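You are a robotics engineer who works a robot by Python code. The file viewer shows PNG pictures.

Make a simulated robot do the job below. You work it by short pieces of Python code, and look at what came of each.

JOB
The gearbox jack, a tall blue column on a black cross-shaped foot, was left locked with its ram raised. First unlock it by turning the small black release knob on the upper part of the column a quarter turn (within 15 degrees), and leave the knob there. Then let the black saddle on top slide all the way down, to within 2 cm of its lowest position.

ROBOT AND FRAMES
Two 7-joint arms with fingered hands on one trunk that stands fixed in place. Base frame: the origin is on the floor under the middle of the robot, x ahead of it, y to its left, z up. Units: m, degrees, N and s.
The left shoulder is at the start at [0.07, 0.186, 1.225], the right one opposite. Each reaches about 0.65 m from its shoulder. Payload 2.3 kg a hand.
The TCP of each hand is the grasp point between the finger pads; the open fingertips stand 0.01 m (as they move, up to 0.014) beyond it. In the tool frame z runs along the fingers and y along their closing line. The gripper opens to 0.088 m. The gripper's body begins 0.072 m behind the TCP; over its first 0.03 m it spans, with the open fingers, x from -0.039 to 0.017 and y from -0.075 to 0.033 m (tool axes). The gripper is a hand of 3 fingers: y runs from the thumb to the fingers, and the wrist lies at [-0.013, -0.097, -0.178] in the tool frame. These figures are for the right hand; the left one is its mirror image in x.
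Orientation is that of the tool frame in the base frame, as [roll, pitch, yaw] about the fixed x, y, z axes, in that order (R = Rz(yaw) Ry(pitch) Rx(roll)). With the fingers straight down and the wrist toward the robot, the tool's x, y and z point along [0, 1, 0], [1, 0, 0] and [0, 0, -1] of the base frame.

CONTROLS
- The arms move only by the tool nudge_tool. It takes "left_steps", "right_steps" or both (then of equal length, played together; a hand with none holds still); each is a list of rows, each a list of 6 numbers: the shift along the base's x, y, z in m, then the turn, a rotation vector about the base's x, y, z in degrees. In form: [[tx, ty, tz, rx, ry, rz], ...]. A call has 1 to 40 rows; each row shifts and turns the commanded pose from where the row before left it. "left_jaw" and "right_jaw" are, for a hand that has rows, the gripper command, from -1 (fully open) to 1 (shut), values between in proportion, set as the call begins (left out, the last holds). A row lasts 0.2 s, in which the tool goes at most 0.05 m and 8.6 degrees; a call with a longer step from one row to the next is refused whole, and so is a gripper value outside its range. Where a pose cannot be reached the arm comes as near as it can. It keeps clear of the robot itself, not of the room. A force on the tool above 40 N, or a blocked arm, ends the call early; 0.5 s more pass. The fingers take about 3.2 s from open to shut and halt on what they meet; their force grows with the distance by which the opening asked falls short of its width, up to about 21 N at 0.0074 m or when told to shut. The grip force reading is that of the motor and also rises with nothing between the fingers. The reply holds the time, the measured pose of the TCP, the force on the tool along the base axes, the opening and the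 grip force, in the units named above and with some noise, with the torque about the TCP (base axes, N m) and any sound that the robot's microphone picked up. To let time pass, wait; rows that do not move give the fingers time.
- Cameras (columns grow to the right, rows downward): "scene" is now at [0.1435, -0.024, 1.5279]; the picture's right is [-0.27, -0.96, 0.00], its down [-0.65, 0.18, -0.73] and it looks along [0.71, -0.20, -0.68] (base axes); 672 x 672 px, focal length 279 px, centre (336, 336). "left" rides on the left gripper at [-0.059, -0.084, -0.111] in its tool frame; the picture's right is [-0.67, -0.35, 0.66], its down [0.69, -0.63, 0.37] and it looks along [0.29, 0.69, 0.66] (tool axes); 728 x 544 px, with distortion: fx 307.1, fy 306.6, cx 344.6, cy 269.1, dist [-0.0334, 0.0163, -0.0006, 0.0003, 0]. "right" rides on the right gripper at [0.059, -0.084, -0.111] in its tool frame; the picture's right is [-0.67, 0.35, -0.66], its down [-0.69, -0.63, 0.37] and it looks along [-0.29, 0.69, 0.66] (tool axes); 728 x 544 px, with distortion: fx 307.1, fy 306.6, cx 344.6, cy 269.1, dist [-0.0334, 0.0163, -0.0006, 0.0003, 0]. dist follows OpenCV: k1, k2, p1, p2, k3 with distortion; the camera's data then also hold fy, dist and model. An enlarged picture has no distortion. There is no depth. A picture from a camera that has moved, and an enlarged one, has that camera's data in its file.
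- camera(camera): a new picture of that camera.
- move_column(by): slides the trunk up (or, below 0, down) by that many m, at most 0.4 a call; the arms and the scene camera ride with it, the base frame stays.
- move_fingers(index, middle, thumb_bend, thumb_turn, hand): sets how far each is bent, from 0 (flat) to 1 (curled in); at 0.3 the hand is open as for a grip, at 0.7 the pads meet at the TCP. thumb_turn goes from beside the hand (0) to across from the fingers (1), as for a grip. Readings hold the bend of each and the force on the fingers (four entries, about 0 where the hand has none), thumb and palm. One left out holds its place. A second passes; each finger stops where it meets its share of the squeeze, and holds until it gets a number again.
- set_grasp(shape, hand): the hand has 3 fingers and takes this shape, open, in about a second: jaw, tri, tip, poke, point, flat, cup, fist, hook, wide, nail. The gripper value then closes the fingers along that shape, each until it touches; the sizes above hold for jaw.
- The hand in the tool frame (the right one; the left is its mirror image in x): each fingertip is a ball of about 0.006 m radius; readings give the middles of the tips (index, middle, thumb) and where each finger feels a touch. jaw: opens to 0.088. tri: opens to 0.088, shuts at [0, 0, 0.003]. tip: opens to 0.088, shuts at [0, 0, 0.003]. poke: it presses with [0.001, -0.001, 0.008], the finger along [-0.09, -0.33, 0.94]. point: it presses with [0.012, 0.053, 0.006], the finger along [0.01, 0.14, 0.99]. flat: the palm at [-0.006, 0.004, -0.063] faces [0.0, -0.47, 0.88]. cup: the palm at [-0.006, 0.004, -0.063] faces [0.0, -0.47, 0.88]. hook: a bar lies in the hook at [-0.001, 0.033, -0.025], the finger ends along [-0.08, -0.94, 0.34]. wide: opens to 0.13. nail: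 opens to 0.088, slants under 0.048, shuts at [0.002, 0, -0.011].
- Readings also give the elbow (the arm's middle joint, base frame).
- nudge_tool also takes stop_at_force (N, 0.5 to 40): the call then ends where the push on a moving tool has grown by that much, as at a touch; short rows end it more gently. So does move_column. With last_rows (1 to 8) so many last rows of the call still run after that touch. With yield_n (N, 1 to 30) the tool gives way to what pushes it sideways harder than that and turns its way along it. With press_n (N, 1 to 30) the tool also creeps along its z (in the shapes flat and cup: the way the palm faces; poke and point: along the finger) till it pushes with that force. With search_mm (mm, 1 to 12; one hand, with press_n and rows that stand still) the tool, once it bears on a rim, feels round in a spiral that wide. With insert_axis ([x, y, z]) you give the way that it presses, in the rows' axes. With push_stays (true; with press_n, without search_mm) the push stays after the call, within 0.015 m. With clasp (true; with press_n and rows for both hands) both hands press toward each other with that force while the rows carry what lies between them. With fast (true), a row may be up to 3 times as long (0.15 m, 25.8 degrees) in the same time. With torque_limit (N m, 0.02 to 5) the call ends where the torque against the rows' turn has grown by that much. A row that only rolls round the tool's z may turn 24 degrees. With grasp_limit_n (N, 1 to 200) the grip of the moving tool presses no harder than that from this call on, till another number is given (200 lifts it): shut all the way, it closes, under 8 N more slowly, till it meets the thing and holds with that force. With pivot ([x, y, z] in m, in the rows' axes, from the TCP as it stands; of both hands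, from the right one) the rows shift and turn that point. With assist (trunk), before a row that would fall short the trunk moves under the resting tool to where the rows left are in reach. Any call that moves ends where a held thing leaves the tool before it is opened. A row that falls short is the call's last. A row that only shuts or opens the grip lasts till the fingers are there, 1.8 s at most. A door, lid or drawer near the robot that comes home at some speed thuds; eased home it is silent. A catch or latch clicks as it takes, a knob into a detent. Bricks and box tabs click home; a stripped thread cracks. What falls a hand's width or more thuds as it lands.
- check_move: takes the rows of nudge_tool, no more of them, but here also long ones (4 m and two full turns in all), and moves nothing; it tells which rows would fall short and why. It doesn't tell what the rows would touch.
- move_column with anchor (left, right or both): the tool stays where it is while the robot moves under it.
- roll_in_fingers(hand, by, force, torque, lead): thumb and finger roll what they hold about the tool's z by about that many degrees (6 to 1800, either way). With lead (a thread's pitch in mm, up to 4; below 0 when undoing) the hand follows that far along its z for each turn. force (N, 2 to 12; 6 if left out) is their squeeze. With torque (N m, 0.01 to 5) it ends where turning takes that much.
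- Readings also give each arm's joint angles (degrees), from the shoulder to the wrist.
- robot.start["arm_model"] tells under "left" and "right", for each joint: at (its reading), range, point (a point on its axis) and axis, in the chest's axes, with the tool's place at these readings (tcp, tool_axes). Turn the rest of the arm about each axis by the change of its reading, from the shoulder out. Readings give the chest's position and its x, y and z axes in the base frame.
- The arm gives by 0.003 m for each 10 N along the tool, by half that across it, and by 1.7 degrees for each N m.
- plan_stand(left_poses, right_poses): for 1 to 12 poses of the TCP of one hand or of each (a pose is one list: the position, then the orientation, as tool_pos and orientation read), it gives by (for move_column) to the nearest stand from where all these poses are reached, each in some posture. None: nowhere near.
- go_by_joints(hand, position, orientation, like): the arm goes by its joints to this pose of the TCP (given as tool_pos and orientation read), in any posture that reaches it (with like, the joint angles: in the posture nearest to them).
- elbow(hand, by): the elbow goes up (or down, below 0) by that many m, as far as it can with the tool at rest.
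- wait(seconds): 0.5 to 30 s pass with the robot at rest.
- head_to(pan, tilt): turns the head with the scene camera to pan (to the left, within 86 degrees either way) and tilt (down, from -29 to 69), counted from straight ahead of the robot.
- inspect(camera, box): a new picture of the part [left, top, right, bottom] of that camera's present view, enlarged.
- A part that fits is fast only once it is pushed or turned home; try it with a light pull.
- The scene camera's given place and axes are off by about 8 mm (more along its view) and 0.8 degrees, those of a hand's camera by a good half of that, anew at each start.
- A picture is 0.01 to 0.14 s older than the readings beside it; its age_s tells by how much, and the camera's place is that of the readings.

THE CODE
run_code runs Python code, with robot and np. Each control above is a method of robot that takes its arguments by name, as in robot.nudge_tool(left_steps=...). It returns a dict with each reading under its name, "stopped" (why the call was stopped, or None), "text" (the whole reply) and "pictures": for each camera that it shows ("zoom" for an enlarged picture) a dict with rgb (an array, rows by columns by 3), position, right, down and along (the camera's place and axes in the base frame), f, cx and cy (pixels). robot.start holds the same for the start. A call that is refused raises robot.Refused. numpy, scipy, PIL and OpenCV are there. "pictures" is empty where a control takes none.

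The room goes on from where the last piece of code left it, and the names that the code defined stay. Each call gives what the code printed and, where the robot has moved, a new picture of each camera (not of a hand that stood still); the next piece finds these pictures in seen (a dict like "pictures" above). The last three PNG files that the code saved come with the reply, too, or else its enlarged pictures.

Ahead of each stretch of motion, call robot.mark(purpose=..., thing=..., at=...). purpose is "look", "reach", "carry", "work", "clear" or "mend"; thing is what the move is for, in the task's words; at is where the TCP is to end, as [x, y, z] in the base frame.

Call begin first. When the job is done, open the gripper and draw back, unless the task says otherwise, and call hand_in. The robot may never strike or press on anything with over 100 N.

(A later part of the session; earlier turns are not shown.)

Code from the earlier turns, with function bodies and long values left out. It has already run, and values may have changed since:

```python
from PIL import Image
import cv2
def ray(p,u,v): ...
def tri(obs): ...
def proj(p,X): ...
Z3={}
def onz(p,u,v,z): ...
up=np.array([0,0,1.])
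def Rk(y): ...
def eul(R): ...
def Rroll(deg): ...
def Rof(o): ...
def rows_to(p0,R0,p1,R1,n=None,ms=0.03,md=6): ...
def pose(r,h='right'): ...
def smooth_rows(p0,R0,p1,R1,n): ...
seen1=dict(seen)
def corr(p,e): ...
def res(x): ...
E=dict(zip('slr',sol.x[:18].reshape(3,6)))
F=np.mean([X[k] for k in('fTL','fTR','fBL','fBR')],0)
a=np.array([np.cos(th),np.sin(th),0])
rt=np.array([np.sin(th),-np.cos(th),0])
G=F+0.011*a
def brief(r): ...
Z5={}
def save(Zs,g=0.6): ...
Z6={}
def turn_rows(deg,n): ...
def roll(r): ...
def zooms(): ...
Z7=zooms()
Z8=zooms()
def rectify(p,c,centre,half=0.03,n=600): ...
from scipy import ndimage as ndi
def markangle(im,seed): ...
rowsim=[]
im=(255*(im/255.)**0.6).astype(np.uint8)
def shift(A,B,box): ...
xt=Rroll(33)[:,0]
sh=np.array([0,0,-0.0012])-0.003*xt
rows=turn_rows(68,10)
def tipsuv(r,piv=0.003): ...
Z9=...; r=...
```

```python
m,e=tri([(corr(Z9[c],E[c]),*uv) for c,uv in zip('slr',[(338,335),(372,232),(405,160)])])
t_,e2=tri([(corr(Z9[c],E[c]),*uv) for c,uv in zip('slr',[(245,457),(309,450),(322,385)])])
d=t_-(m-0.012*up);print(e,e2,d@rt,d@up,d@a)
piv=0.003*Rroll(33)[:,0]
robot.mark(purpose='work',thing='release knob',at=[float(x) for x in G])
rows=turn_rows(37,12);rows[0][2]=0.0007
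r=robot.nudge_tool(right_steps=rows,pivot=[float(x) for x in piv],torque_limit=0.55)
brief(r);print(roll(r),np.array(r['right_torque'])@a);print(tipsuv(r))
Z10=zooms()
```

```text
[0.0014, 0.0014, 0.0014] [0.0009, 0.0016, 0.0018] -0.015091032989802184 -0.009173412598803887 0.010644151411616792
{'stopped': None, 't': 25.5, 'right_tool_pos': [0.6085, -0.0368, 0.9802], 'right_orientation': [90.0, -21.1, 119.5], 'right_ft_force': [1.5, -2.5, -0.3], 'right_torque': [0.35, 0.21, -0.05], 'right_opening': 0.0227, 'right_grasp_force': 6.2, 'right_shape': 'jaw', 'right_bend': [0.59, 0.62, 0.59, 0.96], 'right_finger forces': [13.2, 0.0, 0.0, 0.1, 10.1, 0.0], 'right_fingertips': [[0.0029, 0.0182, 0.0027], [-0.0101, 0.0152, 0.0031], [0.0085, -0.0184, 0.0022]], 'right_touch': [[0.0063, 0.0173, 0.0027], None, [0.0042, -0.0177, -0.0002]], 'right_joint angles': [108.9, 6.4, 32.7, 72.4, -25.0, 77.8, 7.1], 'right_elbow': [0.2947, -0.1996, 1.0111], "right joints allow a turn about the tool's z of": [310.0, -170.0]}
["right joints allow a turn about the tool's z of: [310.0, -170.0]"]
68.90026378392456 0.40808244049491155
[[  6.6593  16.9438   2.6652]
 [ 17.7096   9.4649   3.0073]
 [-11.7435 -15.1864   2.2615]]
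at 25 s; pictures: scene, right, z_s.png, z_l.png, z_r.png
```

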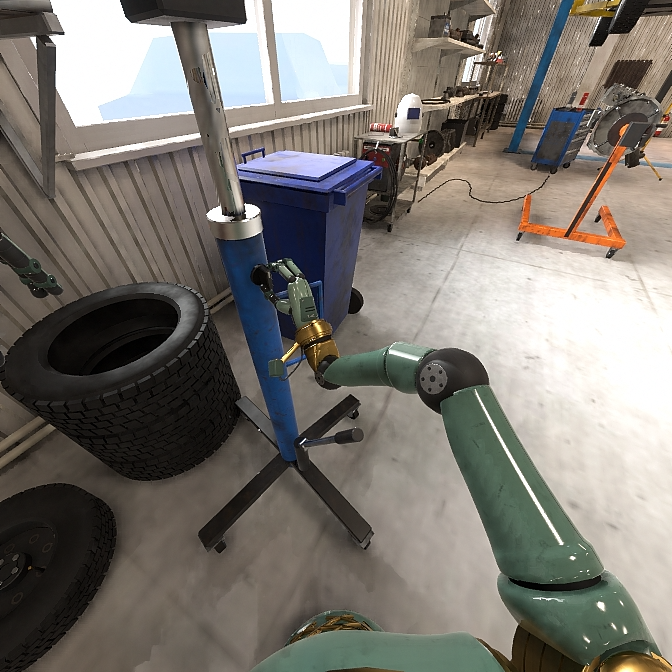

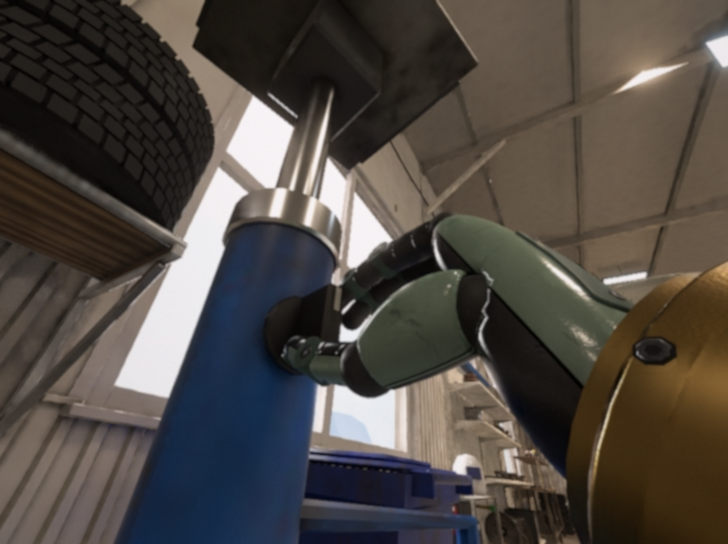

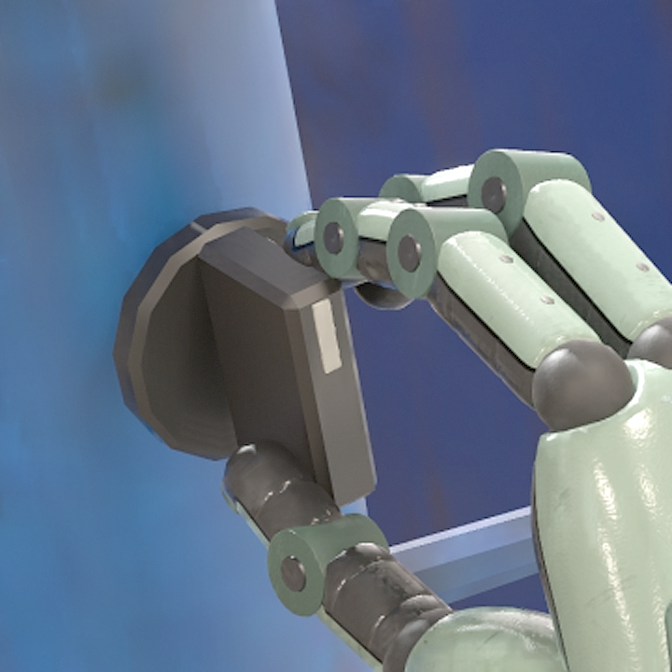

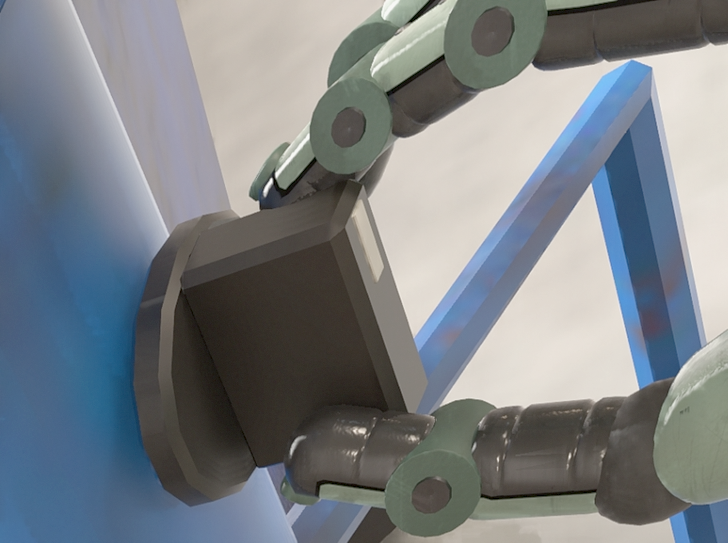

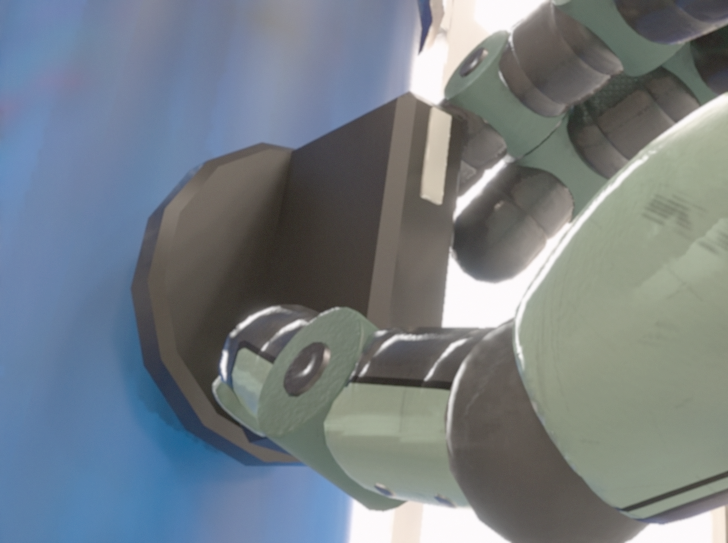

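```python
def kangle(Zs,guess,cams='sr'):
    ims=[]
    for c in cams:
        im=rectify(Zs[c],c,F);ims.append(im)
        x0,y0=int(300-118*np.sin(np.radians(guess))),int(300-118*np.cos(np.radians(guess)))
        g=cv2.GaussianBlur(im.astype(float).mean(2),(0,0),8)[y0-35:y0+35,x0-35:x0+35];j,i=np.unravel_index(g.argmax(),g.shape)
        print(c,markangle(im,(i+x0-35,j+y0-35)))
    Image.fromarray((255*(np.hstack(ims)/255.)**0.6).astype(np.uint8)).save('rect.png')
kangle(Z9,0);kangle(Z10,0)
Z10b=zooms();kangle(Z10b,0,'slr')
import os
for k in 'slr': os.remove(f'z_{k}.png')
```

```text
s (np.float64(-0.95), np.int64(3780), np.float64(301.0), np.float64(182.1))
r (np.float64(-1.07), np.int64(3917), np.float64(320.1), np.float64(172.6))
s (np.float64(0.37), np.int64(3877), np.float64(297.5), np.float64(183.3))
r (np.float64(4.01), np.int64(14455), np.float64(276.6), np.float64(95.7))
s (np.float64(0.4), np.int64(3887), np.float64(297.6), np.float64(183.3))
l (np.float64(0.8), np.int64(4131), np.float64(336.0), np.float64(198.1))
r (np.float64(3.84), np.int64(14270), np.float64(277.2), np.float64(95.9))
at 25 s; pictures: rect.png
```

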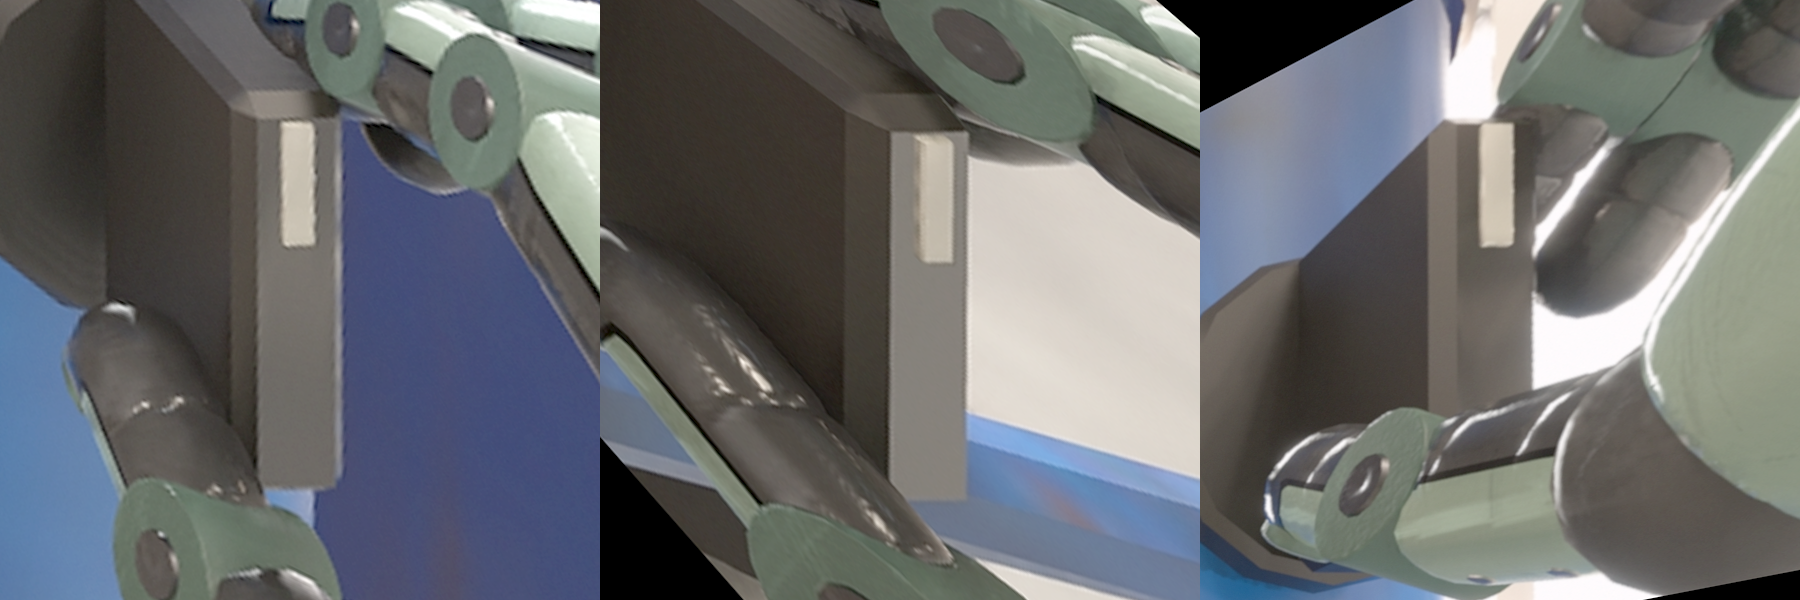

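```python
def off(d): return np.interp(d,[-15,33],[-0.007,0.003])
ds=np.linspace(70,-25,15);rows=[]
for d0,d1 in zip(ds[:-1],ds[1:]):
    dp=-off(d1)*Rroll(d1)[:,0]+off(d0)*Rroll(d0)[:,0]
    if d0<30: dp=dp+(0.0015*a-0.0005*rt)/8
    rows.append([float(x) for x in np.r_[dp,-a*(d1-d0)]])
piv=-0.007*Rroll(-25)[:,0]
for end in (-135,-145,-152):
    print(end,robot.check_move(right_steps=rows+turn_rows(end+25,20))['text'])
robot.mark(purpose='work',thing='release knob',at=[float(x) for x in G-piv])
r=robot.nudge_tool(right_steps=rows)
brief(r);print(roll(r),np.array(r['right_torque'])@a);print(tipsuv(r,-0.007))
if r['stopped'] is None and np.linalg.norm(r['right_ft_force'])<5:
    r=robot.nudge_tool(right_steps=turn_rows(-42,11),pivot=[float(x) for x in piv],torque_limit=0.5)
    brief(r);print(roll(r),np.array(r['right_torque'])@a);print(tipsuv(r,-0.007))
Z11=zooms();kangle(Z11,-20,'slr')
```

```text
-135 every row is in reach
right fingertips at the last pose, as now bent (base frame): [[0.607, -0.023, 0.973], [0.603, -0.017, 0.984], [0.621, -0.05, 0.996]]
-145 every row is in reach
right fingertips at the last pose, as now bent (base frame): [[0.606, -0.021, 0.975], [0.603, -0.017, 0.988], [0.621, -0.05, 0.992]]
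-152 every row is in reach
right fingertips at the last pose, as now bent (base frame): [[0.605, -0.02, 0.977], [0.603, -0.017, 0.99], [0.621, -0.051, 0.99]]
{'stopped': 'stopped in row 8 (right hand): the held thing left the tool; the commanded pose is now the measured one', 't': 27.5, 'right_tool_pos': [0.607, -0.0324, 0.9835], 'right_orientation': [90.1, -73.2, 119.5], 'right_ft_force': [-0.5, -1.0, -0.6], 'right_torque': [-0.01, -0.02, -0.03], 'right_opening': 0.0236, 'right_grasp_force': 0.1, 'right_shape': 'jaw', 'right_bend': [0.6, 0.61, 0.59, 1.0], 'right_finger forces': [0.0, 0.0, 0.0, 0.0, 0.1, 0.1], 'right_fingertips': [[0.005, 0.0172, 0.0032], [-0.0098, 0.0163, 0.0023], [-0.0003, -0.0167, 0.0027]], 'right_joint angles': [108.5, 10.5, 59.4, 81.8, 4.9, 74.1, 13.8], 'right_elbow': [0.2915, -0.2089, 1.0157], "right joints allow a turn about the tool's z of": [260.0, -220.0]}
["right joints allow a turn about the tool's z of: [260.0, -220.0]", 'stopped in row 8 (right hand): the held thing left the tool; the commanded pose is now the measured one']
16.800065979951224 -0.01861713375424039
[[ 13.0089  16.4576   3.1619]
 [ 16.4217   2.0296   2.2425]
 [-17.914    1.5859   2.7647]]
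s (np.float64(0.3), np.int64(3814), np.float64(299.1), np.float64(182.0))
l (np.float64(76.2), np.int64(167486), np.float64(333.8), np.float64(400.1))
r (np.float64(-0.03), np.int64(3949), np.float64(314.4), np.float64(190.0))
at 27 s; pictures: scene, right, z_l.png, z_r.png, rect.png
```

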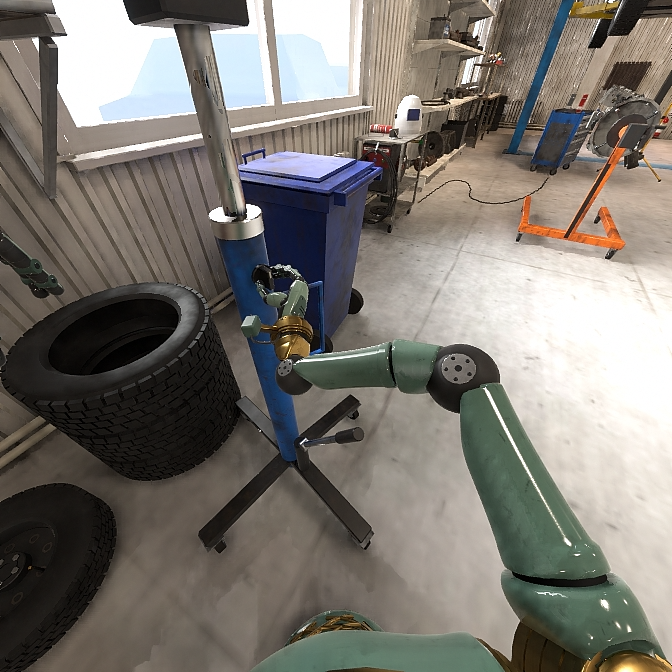

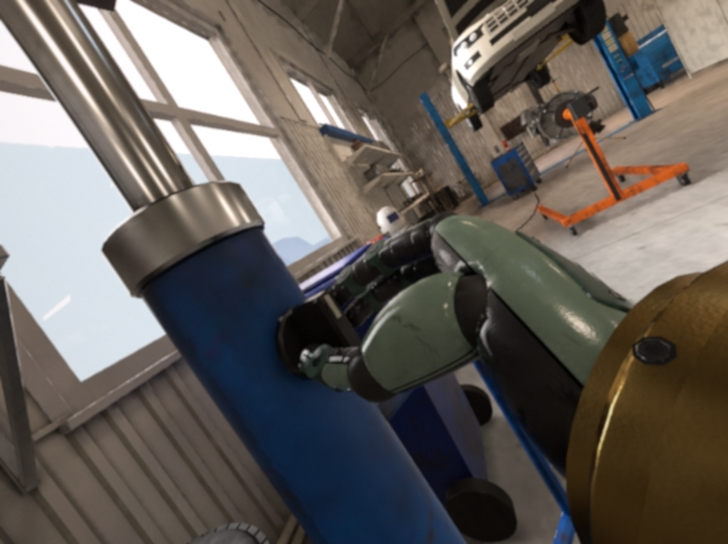

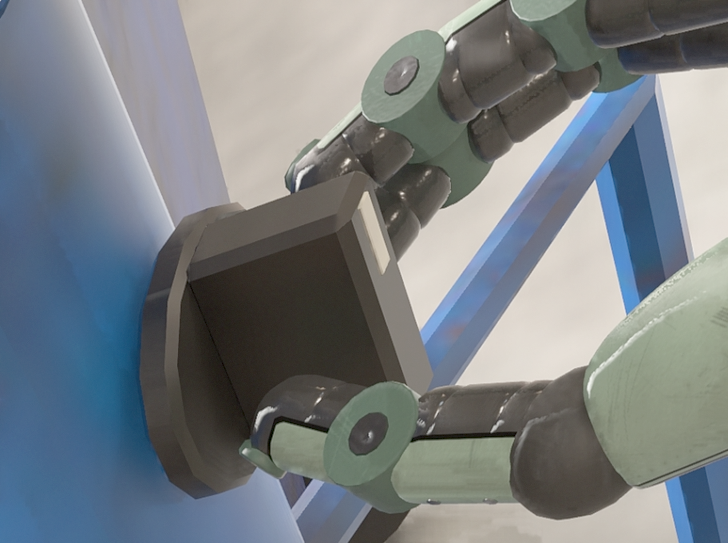

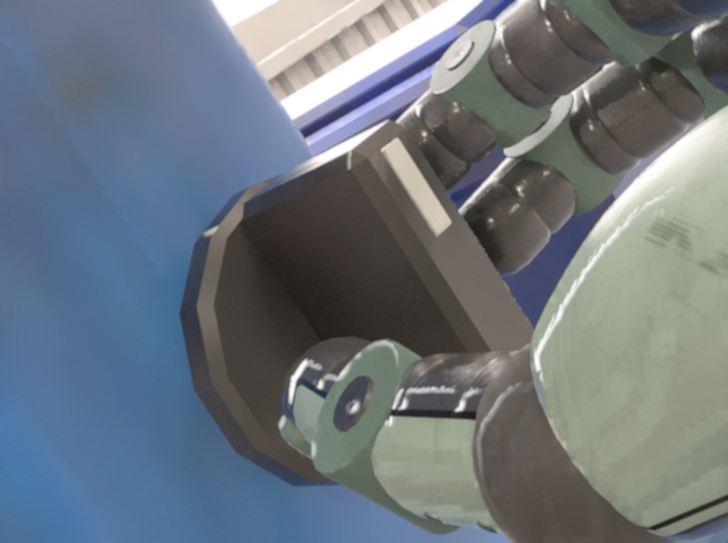

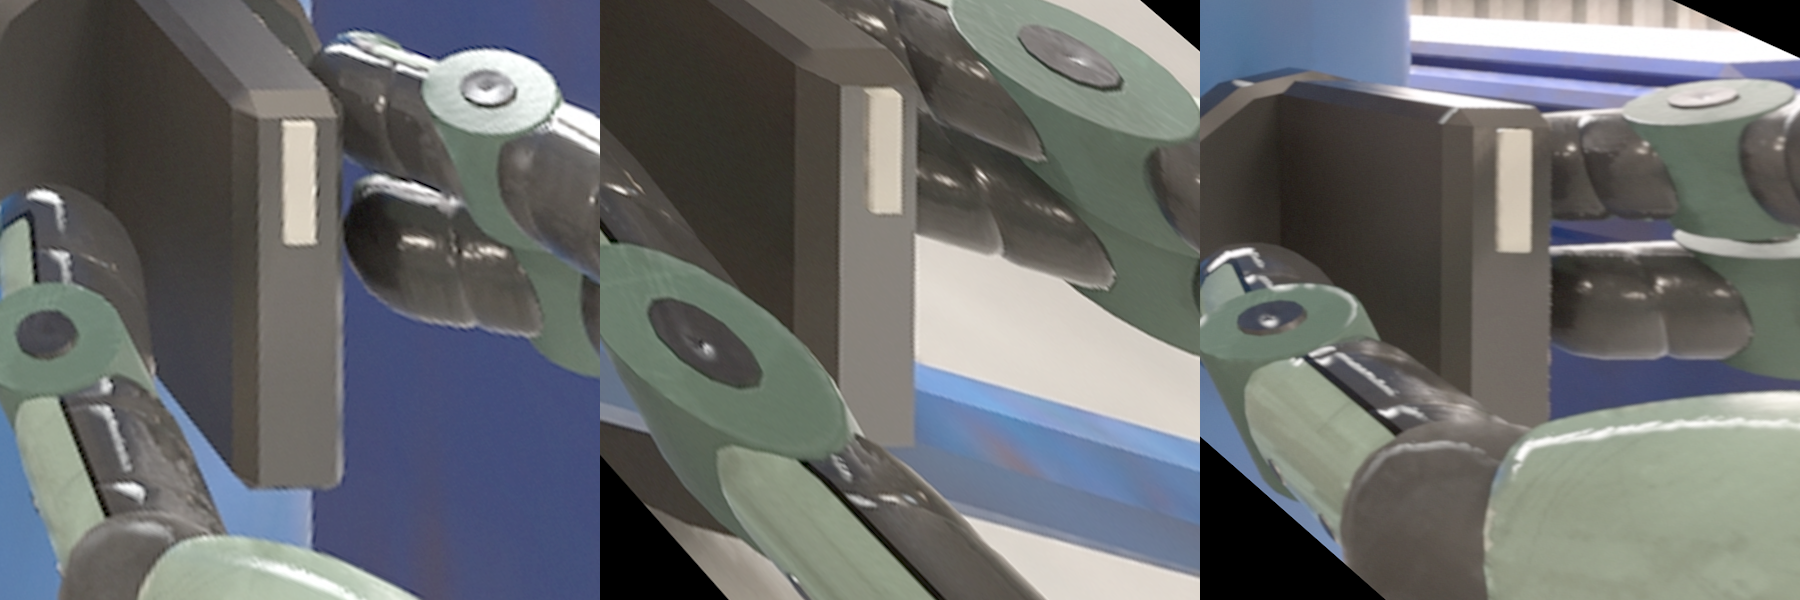

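```python
AX=G+np.array([0,0,-0.0006])+0.0005*a
p,R=pose(r)
tgt=AX-piv
r=robot.nudge_tool(right_steps=rows_to(p,R,tgt,Rroll(-25),n=6))
brief(r);print(tgt,roll(r),np.array(r['right_torque'])@a);print(tipsuv(r,-0.007))
if r['stopped'] is None and np.linalg.norm(r['right_ft_force'])<5:
    r=robot.nudge_tool(right_steps=turn_rows(-42,11),pivot=[float(x) for x in piv],torque_limit=0.5)
    brief(r);print(roll(r),np.array(r['right_torque'])@a);print(tipsuv(r,-0.007))
Z11=zooms();kangle(Z11,-20,'slr')
```

```text
{'stopped': None, 't': 29.2, 'right_tool_pos': [0.6108, -0.0343, 0.9872], 'right_orientation': [-89.8, -65.2, -60.6], 'right_ft_force': [-0.1, 0.3, 1.0], 'right_torque': [0.01, -0.06, 0.03], 'right_opening': 0.0237, 'right_grasp_force': 0.0, 'right_shape': 'jaw', 'right_bend': [0.6, 0.61, 0.59, 1.0], 'right_finger forces': [0.1, 0.0, 0.1, 0.0, 0.0, 0.0], 'right_fingertips': [[0.005, 0.0172, 0.0032], [-0.0098, 0.0163, 0.0023], [-0.0003, -0.0167, 0.0027]], 'right_joint angles': [108.6, 13.8, 77.8, 78.7, 33.1, 67.0, 18.1], 'right_elbow': [0.2874, -0.2171, 1.0213], "right joints allow a turn about the tool's z of": [220.0, -270.0]}
["right joints allow a turn about the tool's z of: [220.0, -270.0]"]
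[ 0.6103 -0.0343  0.9878] -24.799945988771988 -0.02114078312796404
[[ 20.6592   3.6835   3.1159]
 [ 13.6311  -9.3754   2.2618]
 [-12.3393  13.0909   2.7279]]
{'stopped': None, 't': 31.8, 'right_tool_pos': [0.6131, -0.0366, 0.9844], 'right_orientation': [-90.2, -23.4, -60.1], 'right_ft_force': [-4.1, 1.2, 0.5], 'right_torque': [-0.16, -0.1, 0.03], 'right_opening': 0.0222, 'right_grasp_force': 0.0, 'right_shape': 'jaw', 'right_bend': [0.6, 0.59, 0.6, 1.0], 'right_finger forces': [0.1, 4.6, 0.0, 0.1, 7.7, 0.0], 'right_fingertips': [[0.005, 0.0172, 0.0032], [-0.009, 0.0187, 0.0024], [-0.0012, -0.0192, 0.0029]], 'right_touch': [None, [-0.0118, 0.0153, 0.0034], [0.0018, -0.0156, 0.0034]], 'right_joint angles': [105.3, 17.3, 94.1, 68.2, 62.9, 60.0, 17.1], 'right_elbow': [0.2867, -0.2353, 1.0176], "right joints allow a turn about the tool's z of": [170.0, -320.0]}
["right joints allow a turn about the tool's z of: [170.0, -320.0]"]
-66.59971144994012 -0.18853986864178407
[[ 17.8429 -11.0298   3.1711]
 [  5.5904 -17.9639   2.3445]
 [ -2.3034  19.9149   2.963 ]]
s (np.float64(-8.26), np.int64(1178), np.float64(323.0), np.float64(229.0))
l (np.float64(54.55), np.int64(19731), np.float64(479.5), np.float64(308.7))
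r (np.float64(-20.86), np.int64(3957), np.float64(347.3), np.float64(217.1))
at 32 s; pictures: scene, right, z_l.png, z_r.png, rect.png
```

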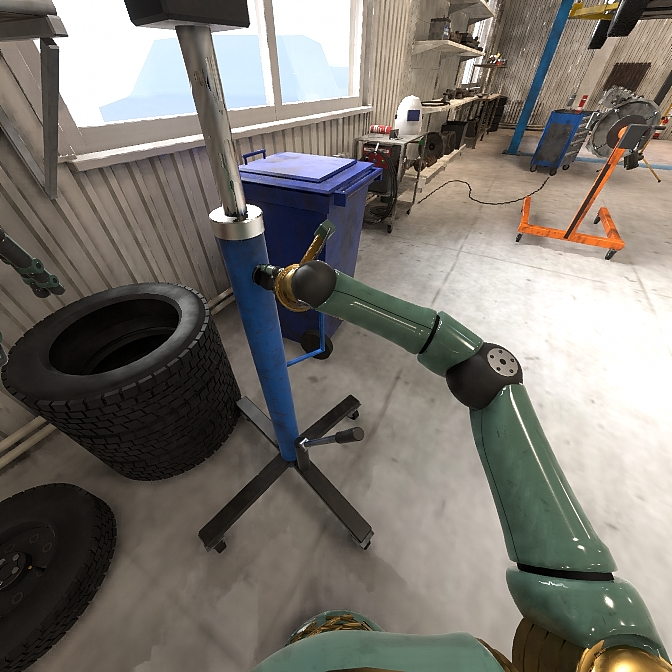

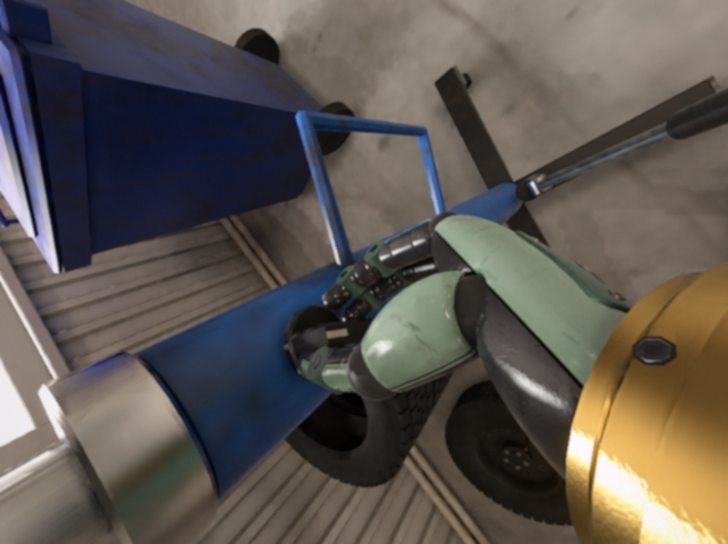

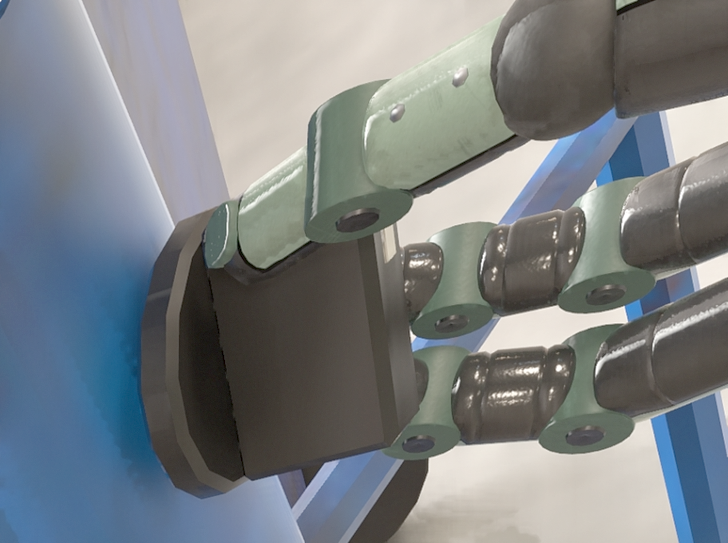

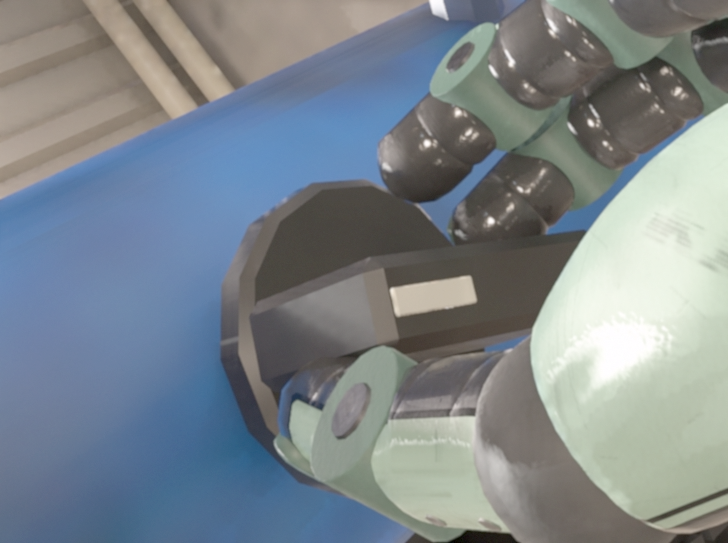

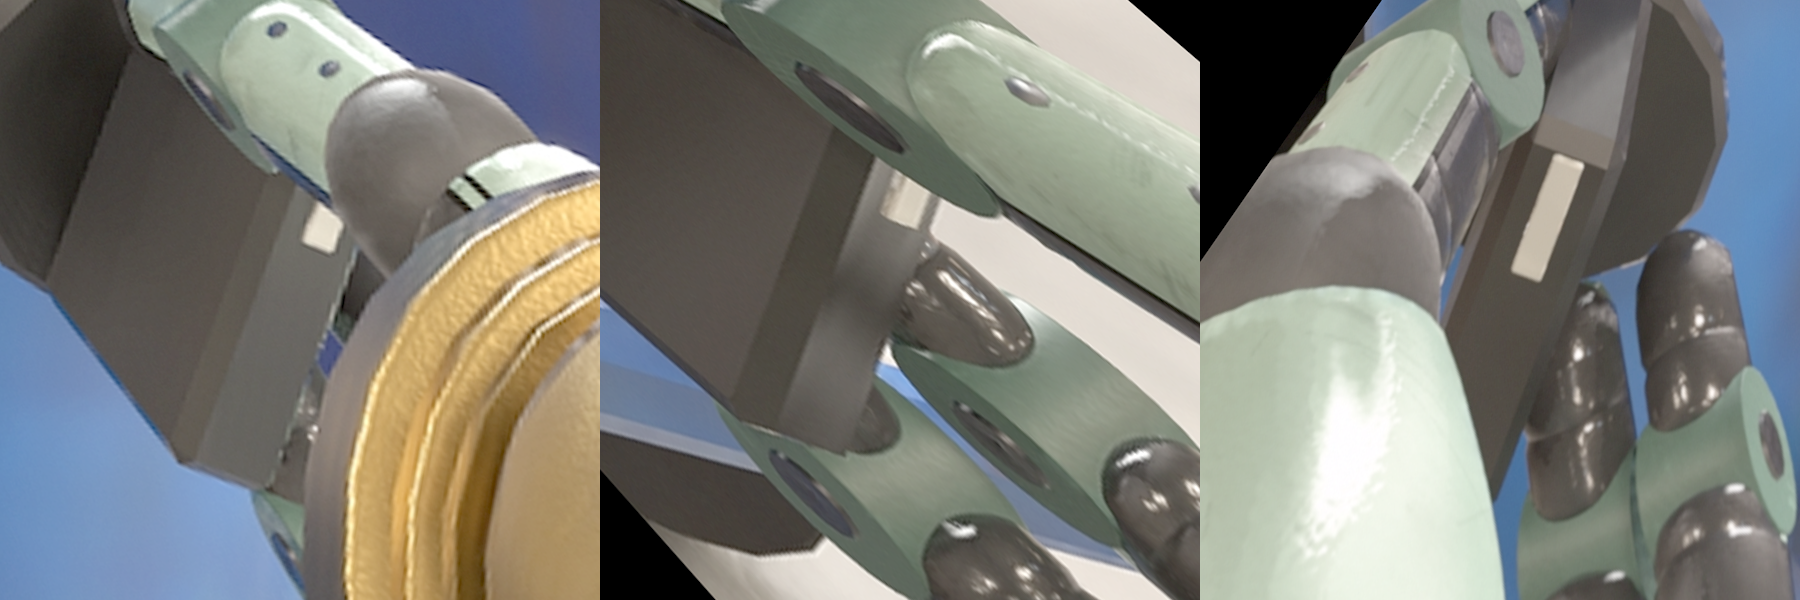

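```python
xt=Rroll(-67)[:,0]
piv=-0.006*xt
rows=turn_rows(-70,14)
for j in range(3): rows[0][j]=float(-0.001*xt[j])
robot.mark(purpose='work',thing='release knob',at=[float(x) for x in AX+0.006*Rroll(-137)[:,0]])
r=robot.nudge_tool(right_steps=rows,pivot=[float(x) for x in piv],torque_limit=0.3)
brief(r);print(roll(r),np.array(r['right_torque'])@a);print(tipsuv(r,-0.006))
Z12=zooms();kangle(Z12,-90,'slr')
```

```text
{'stopped': None, 't': 35.2, 'right_tool_pos': [0.6122, -0.0364, 0.9771], 'right_orientation': [-90.4, 46.7, -60.4], 'right_ft_force': [-0.9, -0.7, 1.0], 'right_torque': [-0.25, -0.16, -0.02], 'right_opening': 0.0213, 'right_grasp_force': 0.1, 'right_shape': 'jaw', 'right_bend': [0.6, 0.59, 0.61, 1.0], 'right_finger forces': [0.1, 7.8, 0.0, 0.1, 9.4, 0.0], 'right_fingertips': [[0.005, 0.0172, 0.0032], [-0.009, 0.0185, 0.0038], [-0.0011, -0.0179, 0.0035]], 'right_touch': [None, [-0.0121, 0.0147, 0.0049], [0.0022, -0.0152, 0.003]], 'right_joint angles': [92.9, 17.0, 121.1, 43.2, 106.4, 59.5, 13.5], 'right_elbow': [0.2922, -0.2341, 0.9763], "right joints allow a turn about the tool's z of": [100.0, -360.0]}
["right joints allow a turn about the tool's z of: [100.0, -360.0]", 'heard: click']
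-136.70078335977314 -0.296457197106641
[[ -4.9789 -19.8166   3.0972]
 [-15.5273 -10.5222   3.725 ]
 [ 16.3821   8.693    3.5677]]
s (np.float64(-89.61), np.int64(3850), np.float64(417.0), np.float64(301.5))
l (np.float64(86.61), np.int64(45119), np.float64(466.2), np.float64(338.2))
r (np.float64(89.57), np.int64(3991), np.float64(406.6), np.float64(334.9))
at 36 s; pictures: scene, right, z_l.png, z_r.png, rect.png
```

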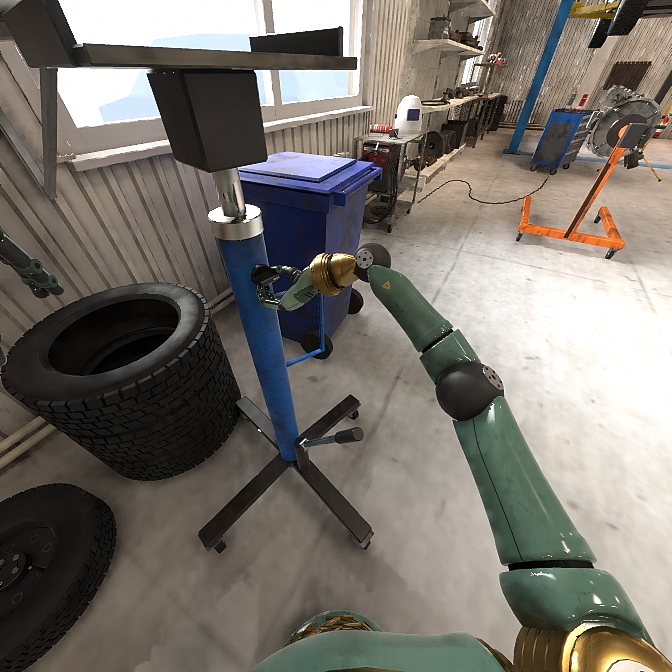

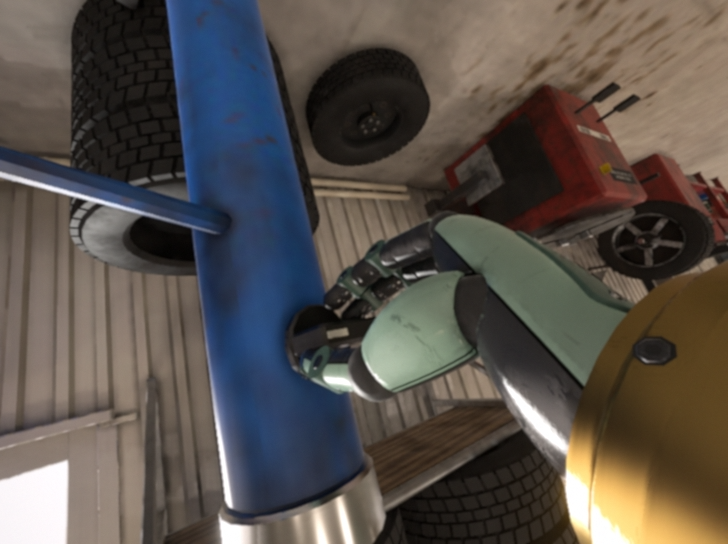

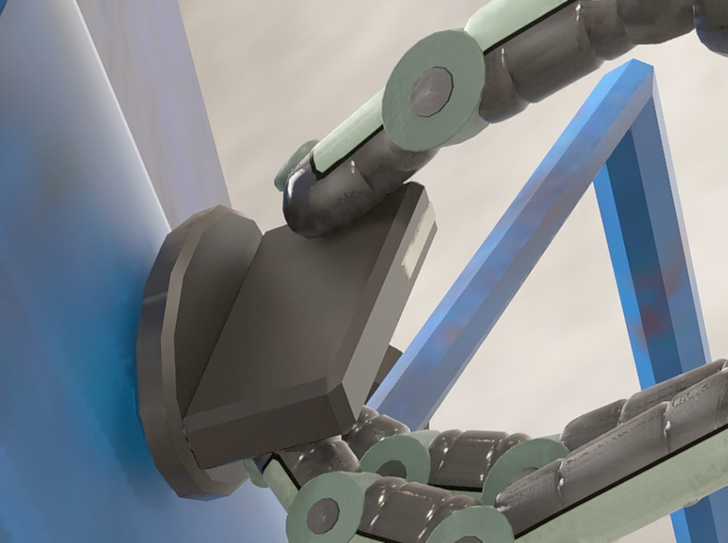

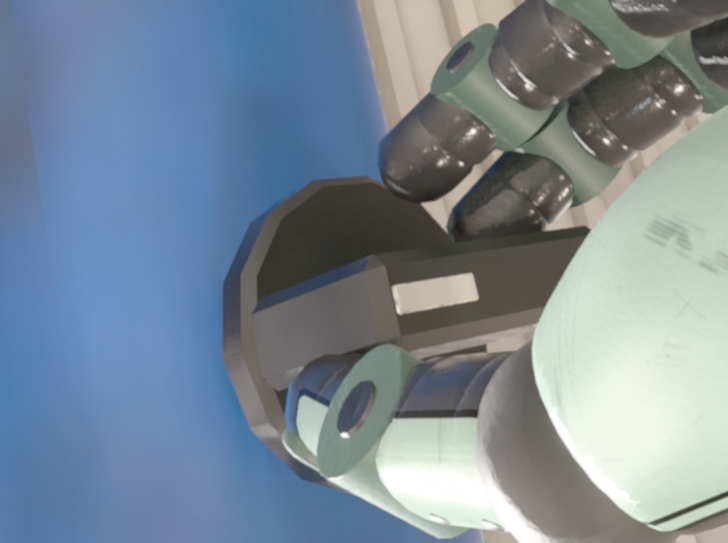

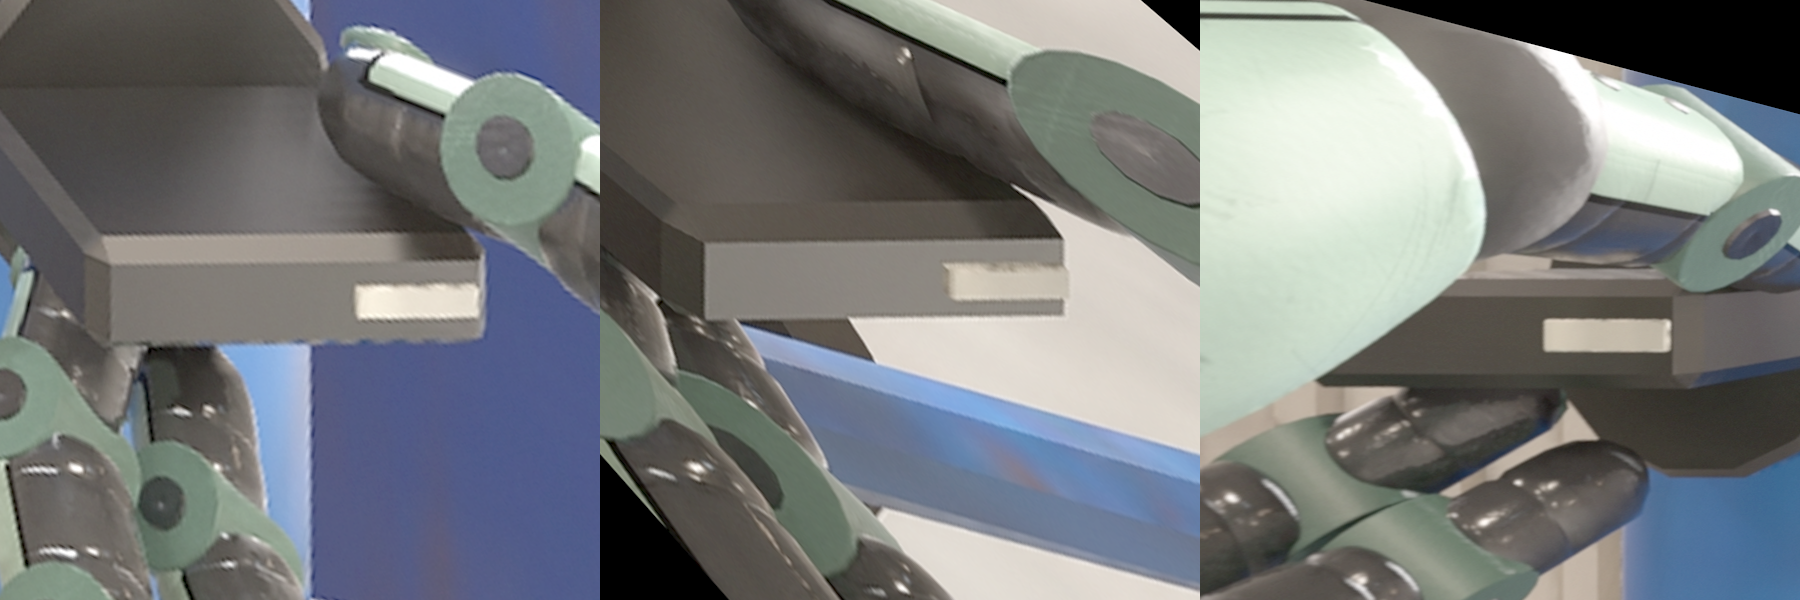

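```python
sc_a=seen['scene']
p,R=pose(r)
end=p-0.11*a
robot.mark(purpose='clear',thing='release knob',at=[float(x) for x in end])
rows=[]
for s_,d_ in zip([0,0,0,0.003,0.007,0.012,0.018,0.022,0.022,0.016,0.010],[4,4,4,4,4,4,4,4,4,3,2]):
    rows.append([float(x) for x in np.r_[-a*s_,-a*d_]])
print(robot.check_move(right_steps=rows)['text'])
r=robot.nudge_tool(right_steps=rows,right_jaw=-1)
brief(r)
Z13=zooms();kangle(Z13,-90,'sl')
for k in 'slr': os.remove(f'z_{k}.png')
Y={}
Y['s']=robot.inspect(camera='scene',box=[130,60,330,260])['pictures']['zoom']
Y['l']=robot.camera(camera='left')['pictures']['left']
save(Y)
```

```text
every row is in reach
right fingertips at the last pose, as now bent (base frame): [[0.52, -0.091, 0.959], [0.513, -0.079, 0.959], [0.518, -0.09, 0.994]]
{'stopped': None, 't': 39.3, 'right_tool_pos': [0.5162, -0.0897, 0.9746], 'right_orientation': [-90.1, 6.3, -60.2], 'right_ft_force': [-0.1, 0.0, -0.7], 'right_torque': [0.04, -0.03, 0.01], 'right_opening': 0.0869, 'right_grasp_force': 0.1, 'right_shape': 'jaw', 'right_bend': [0.31, 0.3, 0.3, 0.97], 'right_finger forces': [0.1, 0.0, 0.0, 0.0, 0.0, 0.1], 'right_fingertips': [[0.0044, 0.0482, 0.0031], [-0.0094, 0.0503, 0.0039], [0.0003, -0.0506, 0.0013]], 'right_joint angles': [98.3, 45.5, 109.2, 103.3, 78.6, 64.7, 35.0], 'right_elbow': [0.2429, -0.3323, 0.9875], "right joints allow a turn about the tool's z of": [130.0, -350.0]}
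["right joints allow a turn about the tool's z of: [130.0, -350.0]"]
s (np.float64(-89.57), np.int64(4037), np.float64(417.7), np.float64(301.0))
l (np.float64(21.94), np.int64(113224), np.float64(450.2), np.float64(196.2))
at 39 s; pictures: scene, right, rect.png, z_s.png, z_l.png
```

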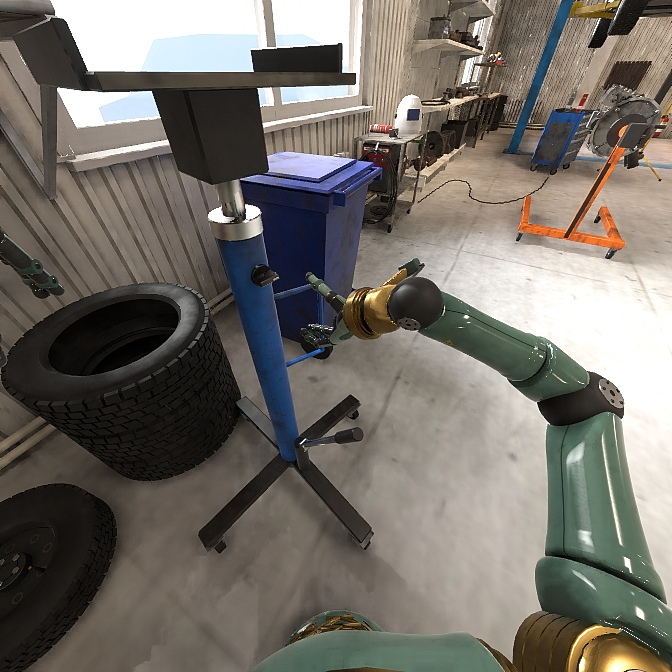

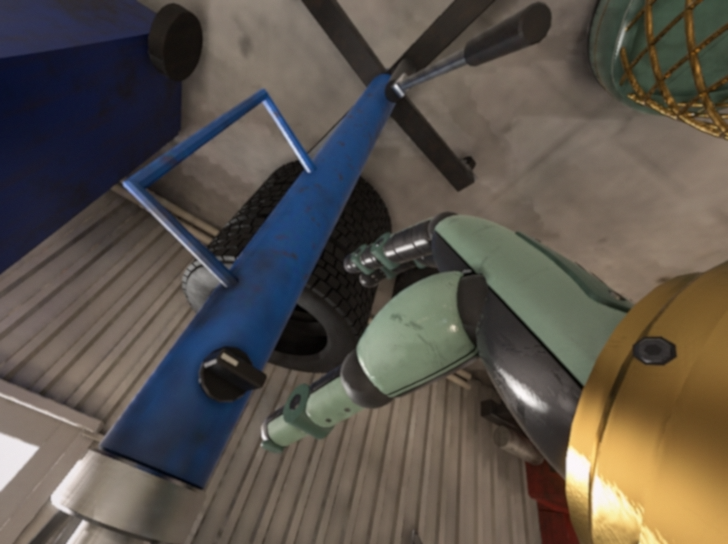

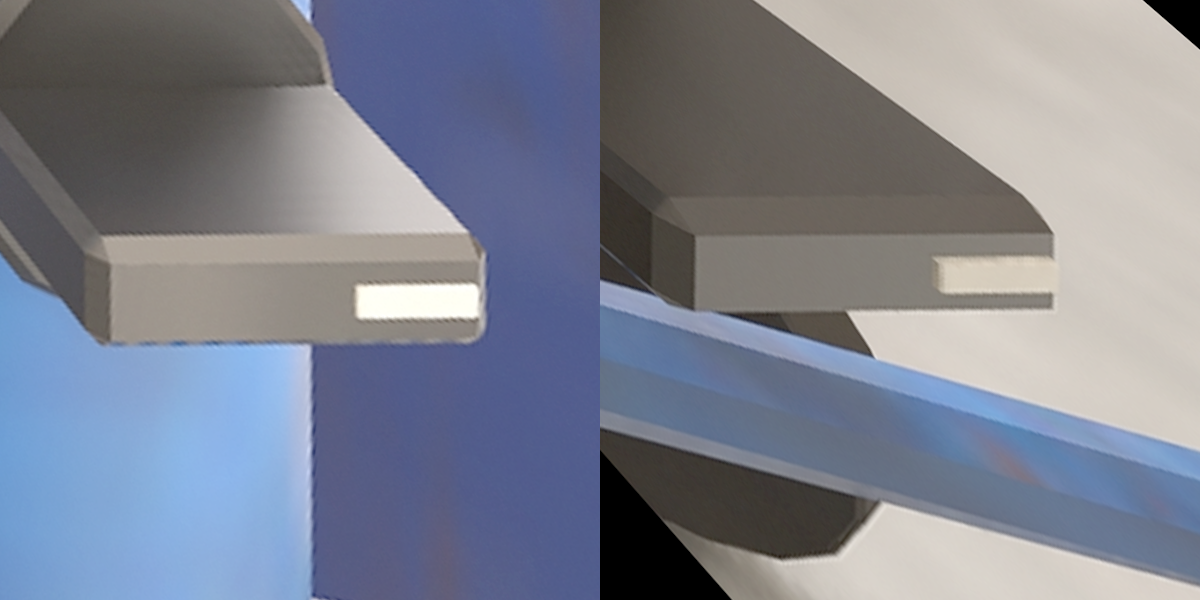

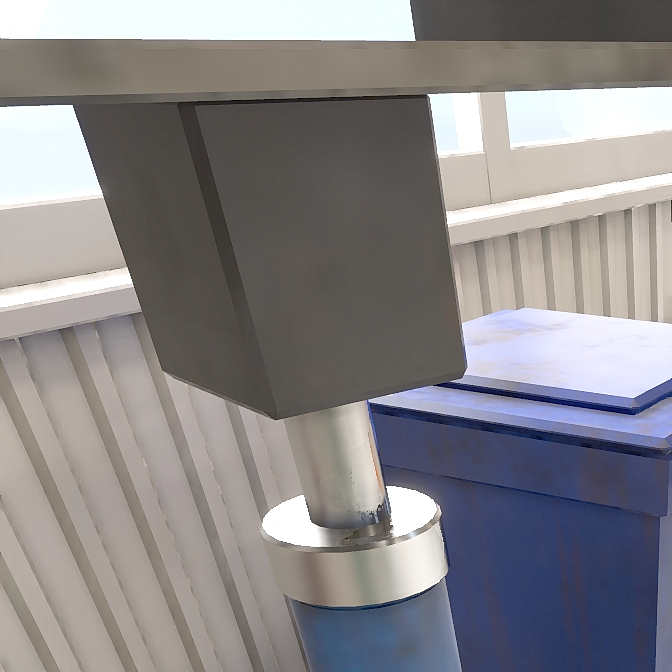

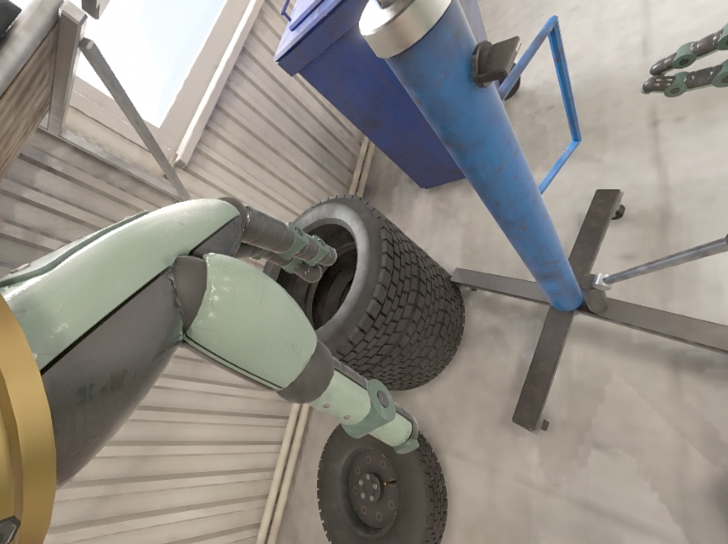

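```python
B0,e=tri([(corr(Z3['s'],E['s']),368,412),(corr(Z3['l'],E['l']),514,146),(corr(seen1['scene'],E['s']),153,20)])
print('block corner at start',B0,e)
def zat(p,u,v,xy):
    o,d=ray(corr(p,E['s']),u,v);t=((xy-o[:2])@d[:2])/(d[:2]@d[:2]);return o+t*d
print('start',zat(seen1['scene'],153,20,B0[:2]))
print('t36',zat(sc_a,208,172,B0[:2]))
print('t39',zat(Y['s'],277,419,B0[:2]))
r=robot.wait(seconds=4);brief(r)
Y2={'s':robot.inspect(camera='scene',box=[130,60,330,260])['pictures']['zoom']}
print(shift(Y['s']['rgb'],Y2['s']['rgb'],(230,370,320,425)),shift(Y['s']['rgb'],Y2['s']['rgb'],(255,520,450,615)))
save(Y2)
```

```text
block corner at start [0.5935 0.022  1.2952] [0.0059, 0.0037, 0.0094]
start [0.5923 0.0309 1.2924]
t36 [0.5939 0.0179 1.1596]
t39 [0.5941 0.0164 1.1449]
{'stopped': None, 't': 43.3, 'right_tool_pos': [0.5162, -0.0896, 0.9747], 'right_orientation': [-90.1, 6.1, -60.1], 'right_ft_force': [-0.3, -0.2, 0.0], 'right_mean force': [0.02, -0.09, 0.08], 'right_torque': [0.01, -0.01, 0.0], 'right_opening': 0.0869, 'right_grasp_force': 0.0, 'right_shape': 'jaw', 'right_bend': [0.31, 0.3, 0.3, 0.97], 'right_finger forces': [0.0, 0.0, 0.0, 0.1, 0.0, 0.1], 'right_fingertips': [[0.0044, 0.0482, 0.0031], [-0.0094, 0.0503, 0.0039], [0.0003, -0.0506, 0.0013]], 'right_joint angles': [98.3, 45.5, 109.2, 103.3, 78.6, 64.7, 35.0], 'right_elbow': [0.2429, -0.3323, 0.9875]}
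[]
(np.float64(0.2), np.float64(-0.1)) (np.float64(0.2), np.float64(-0.1))
at 43 s; pictures: scene, z_s.png
```

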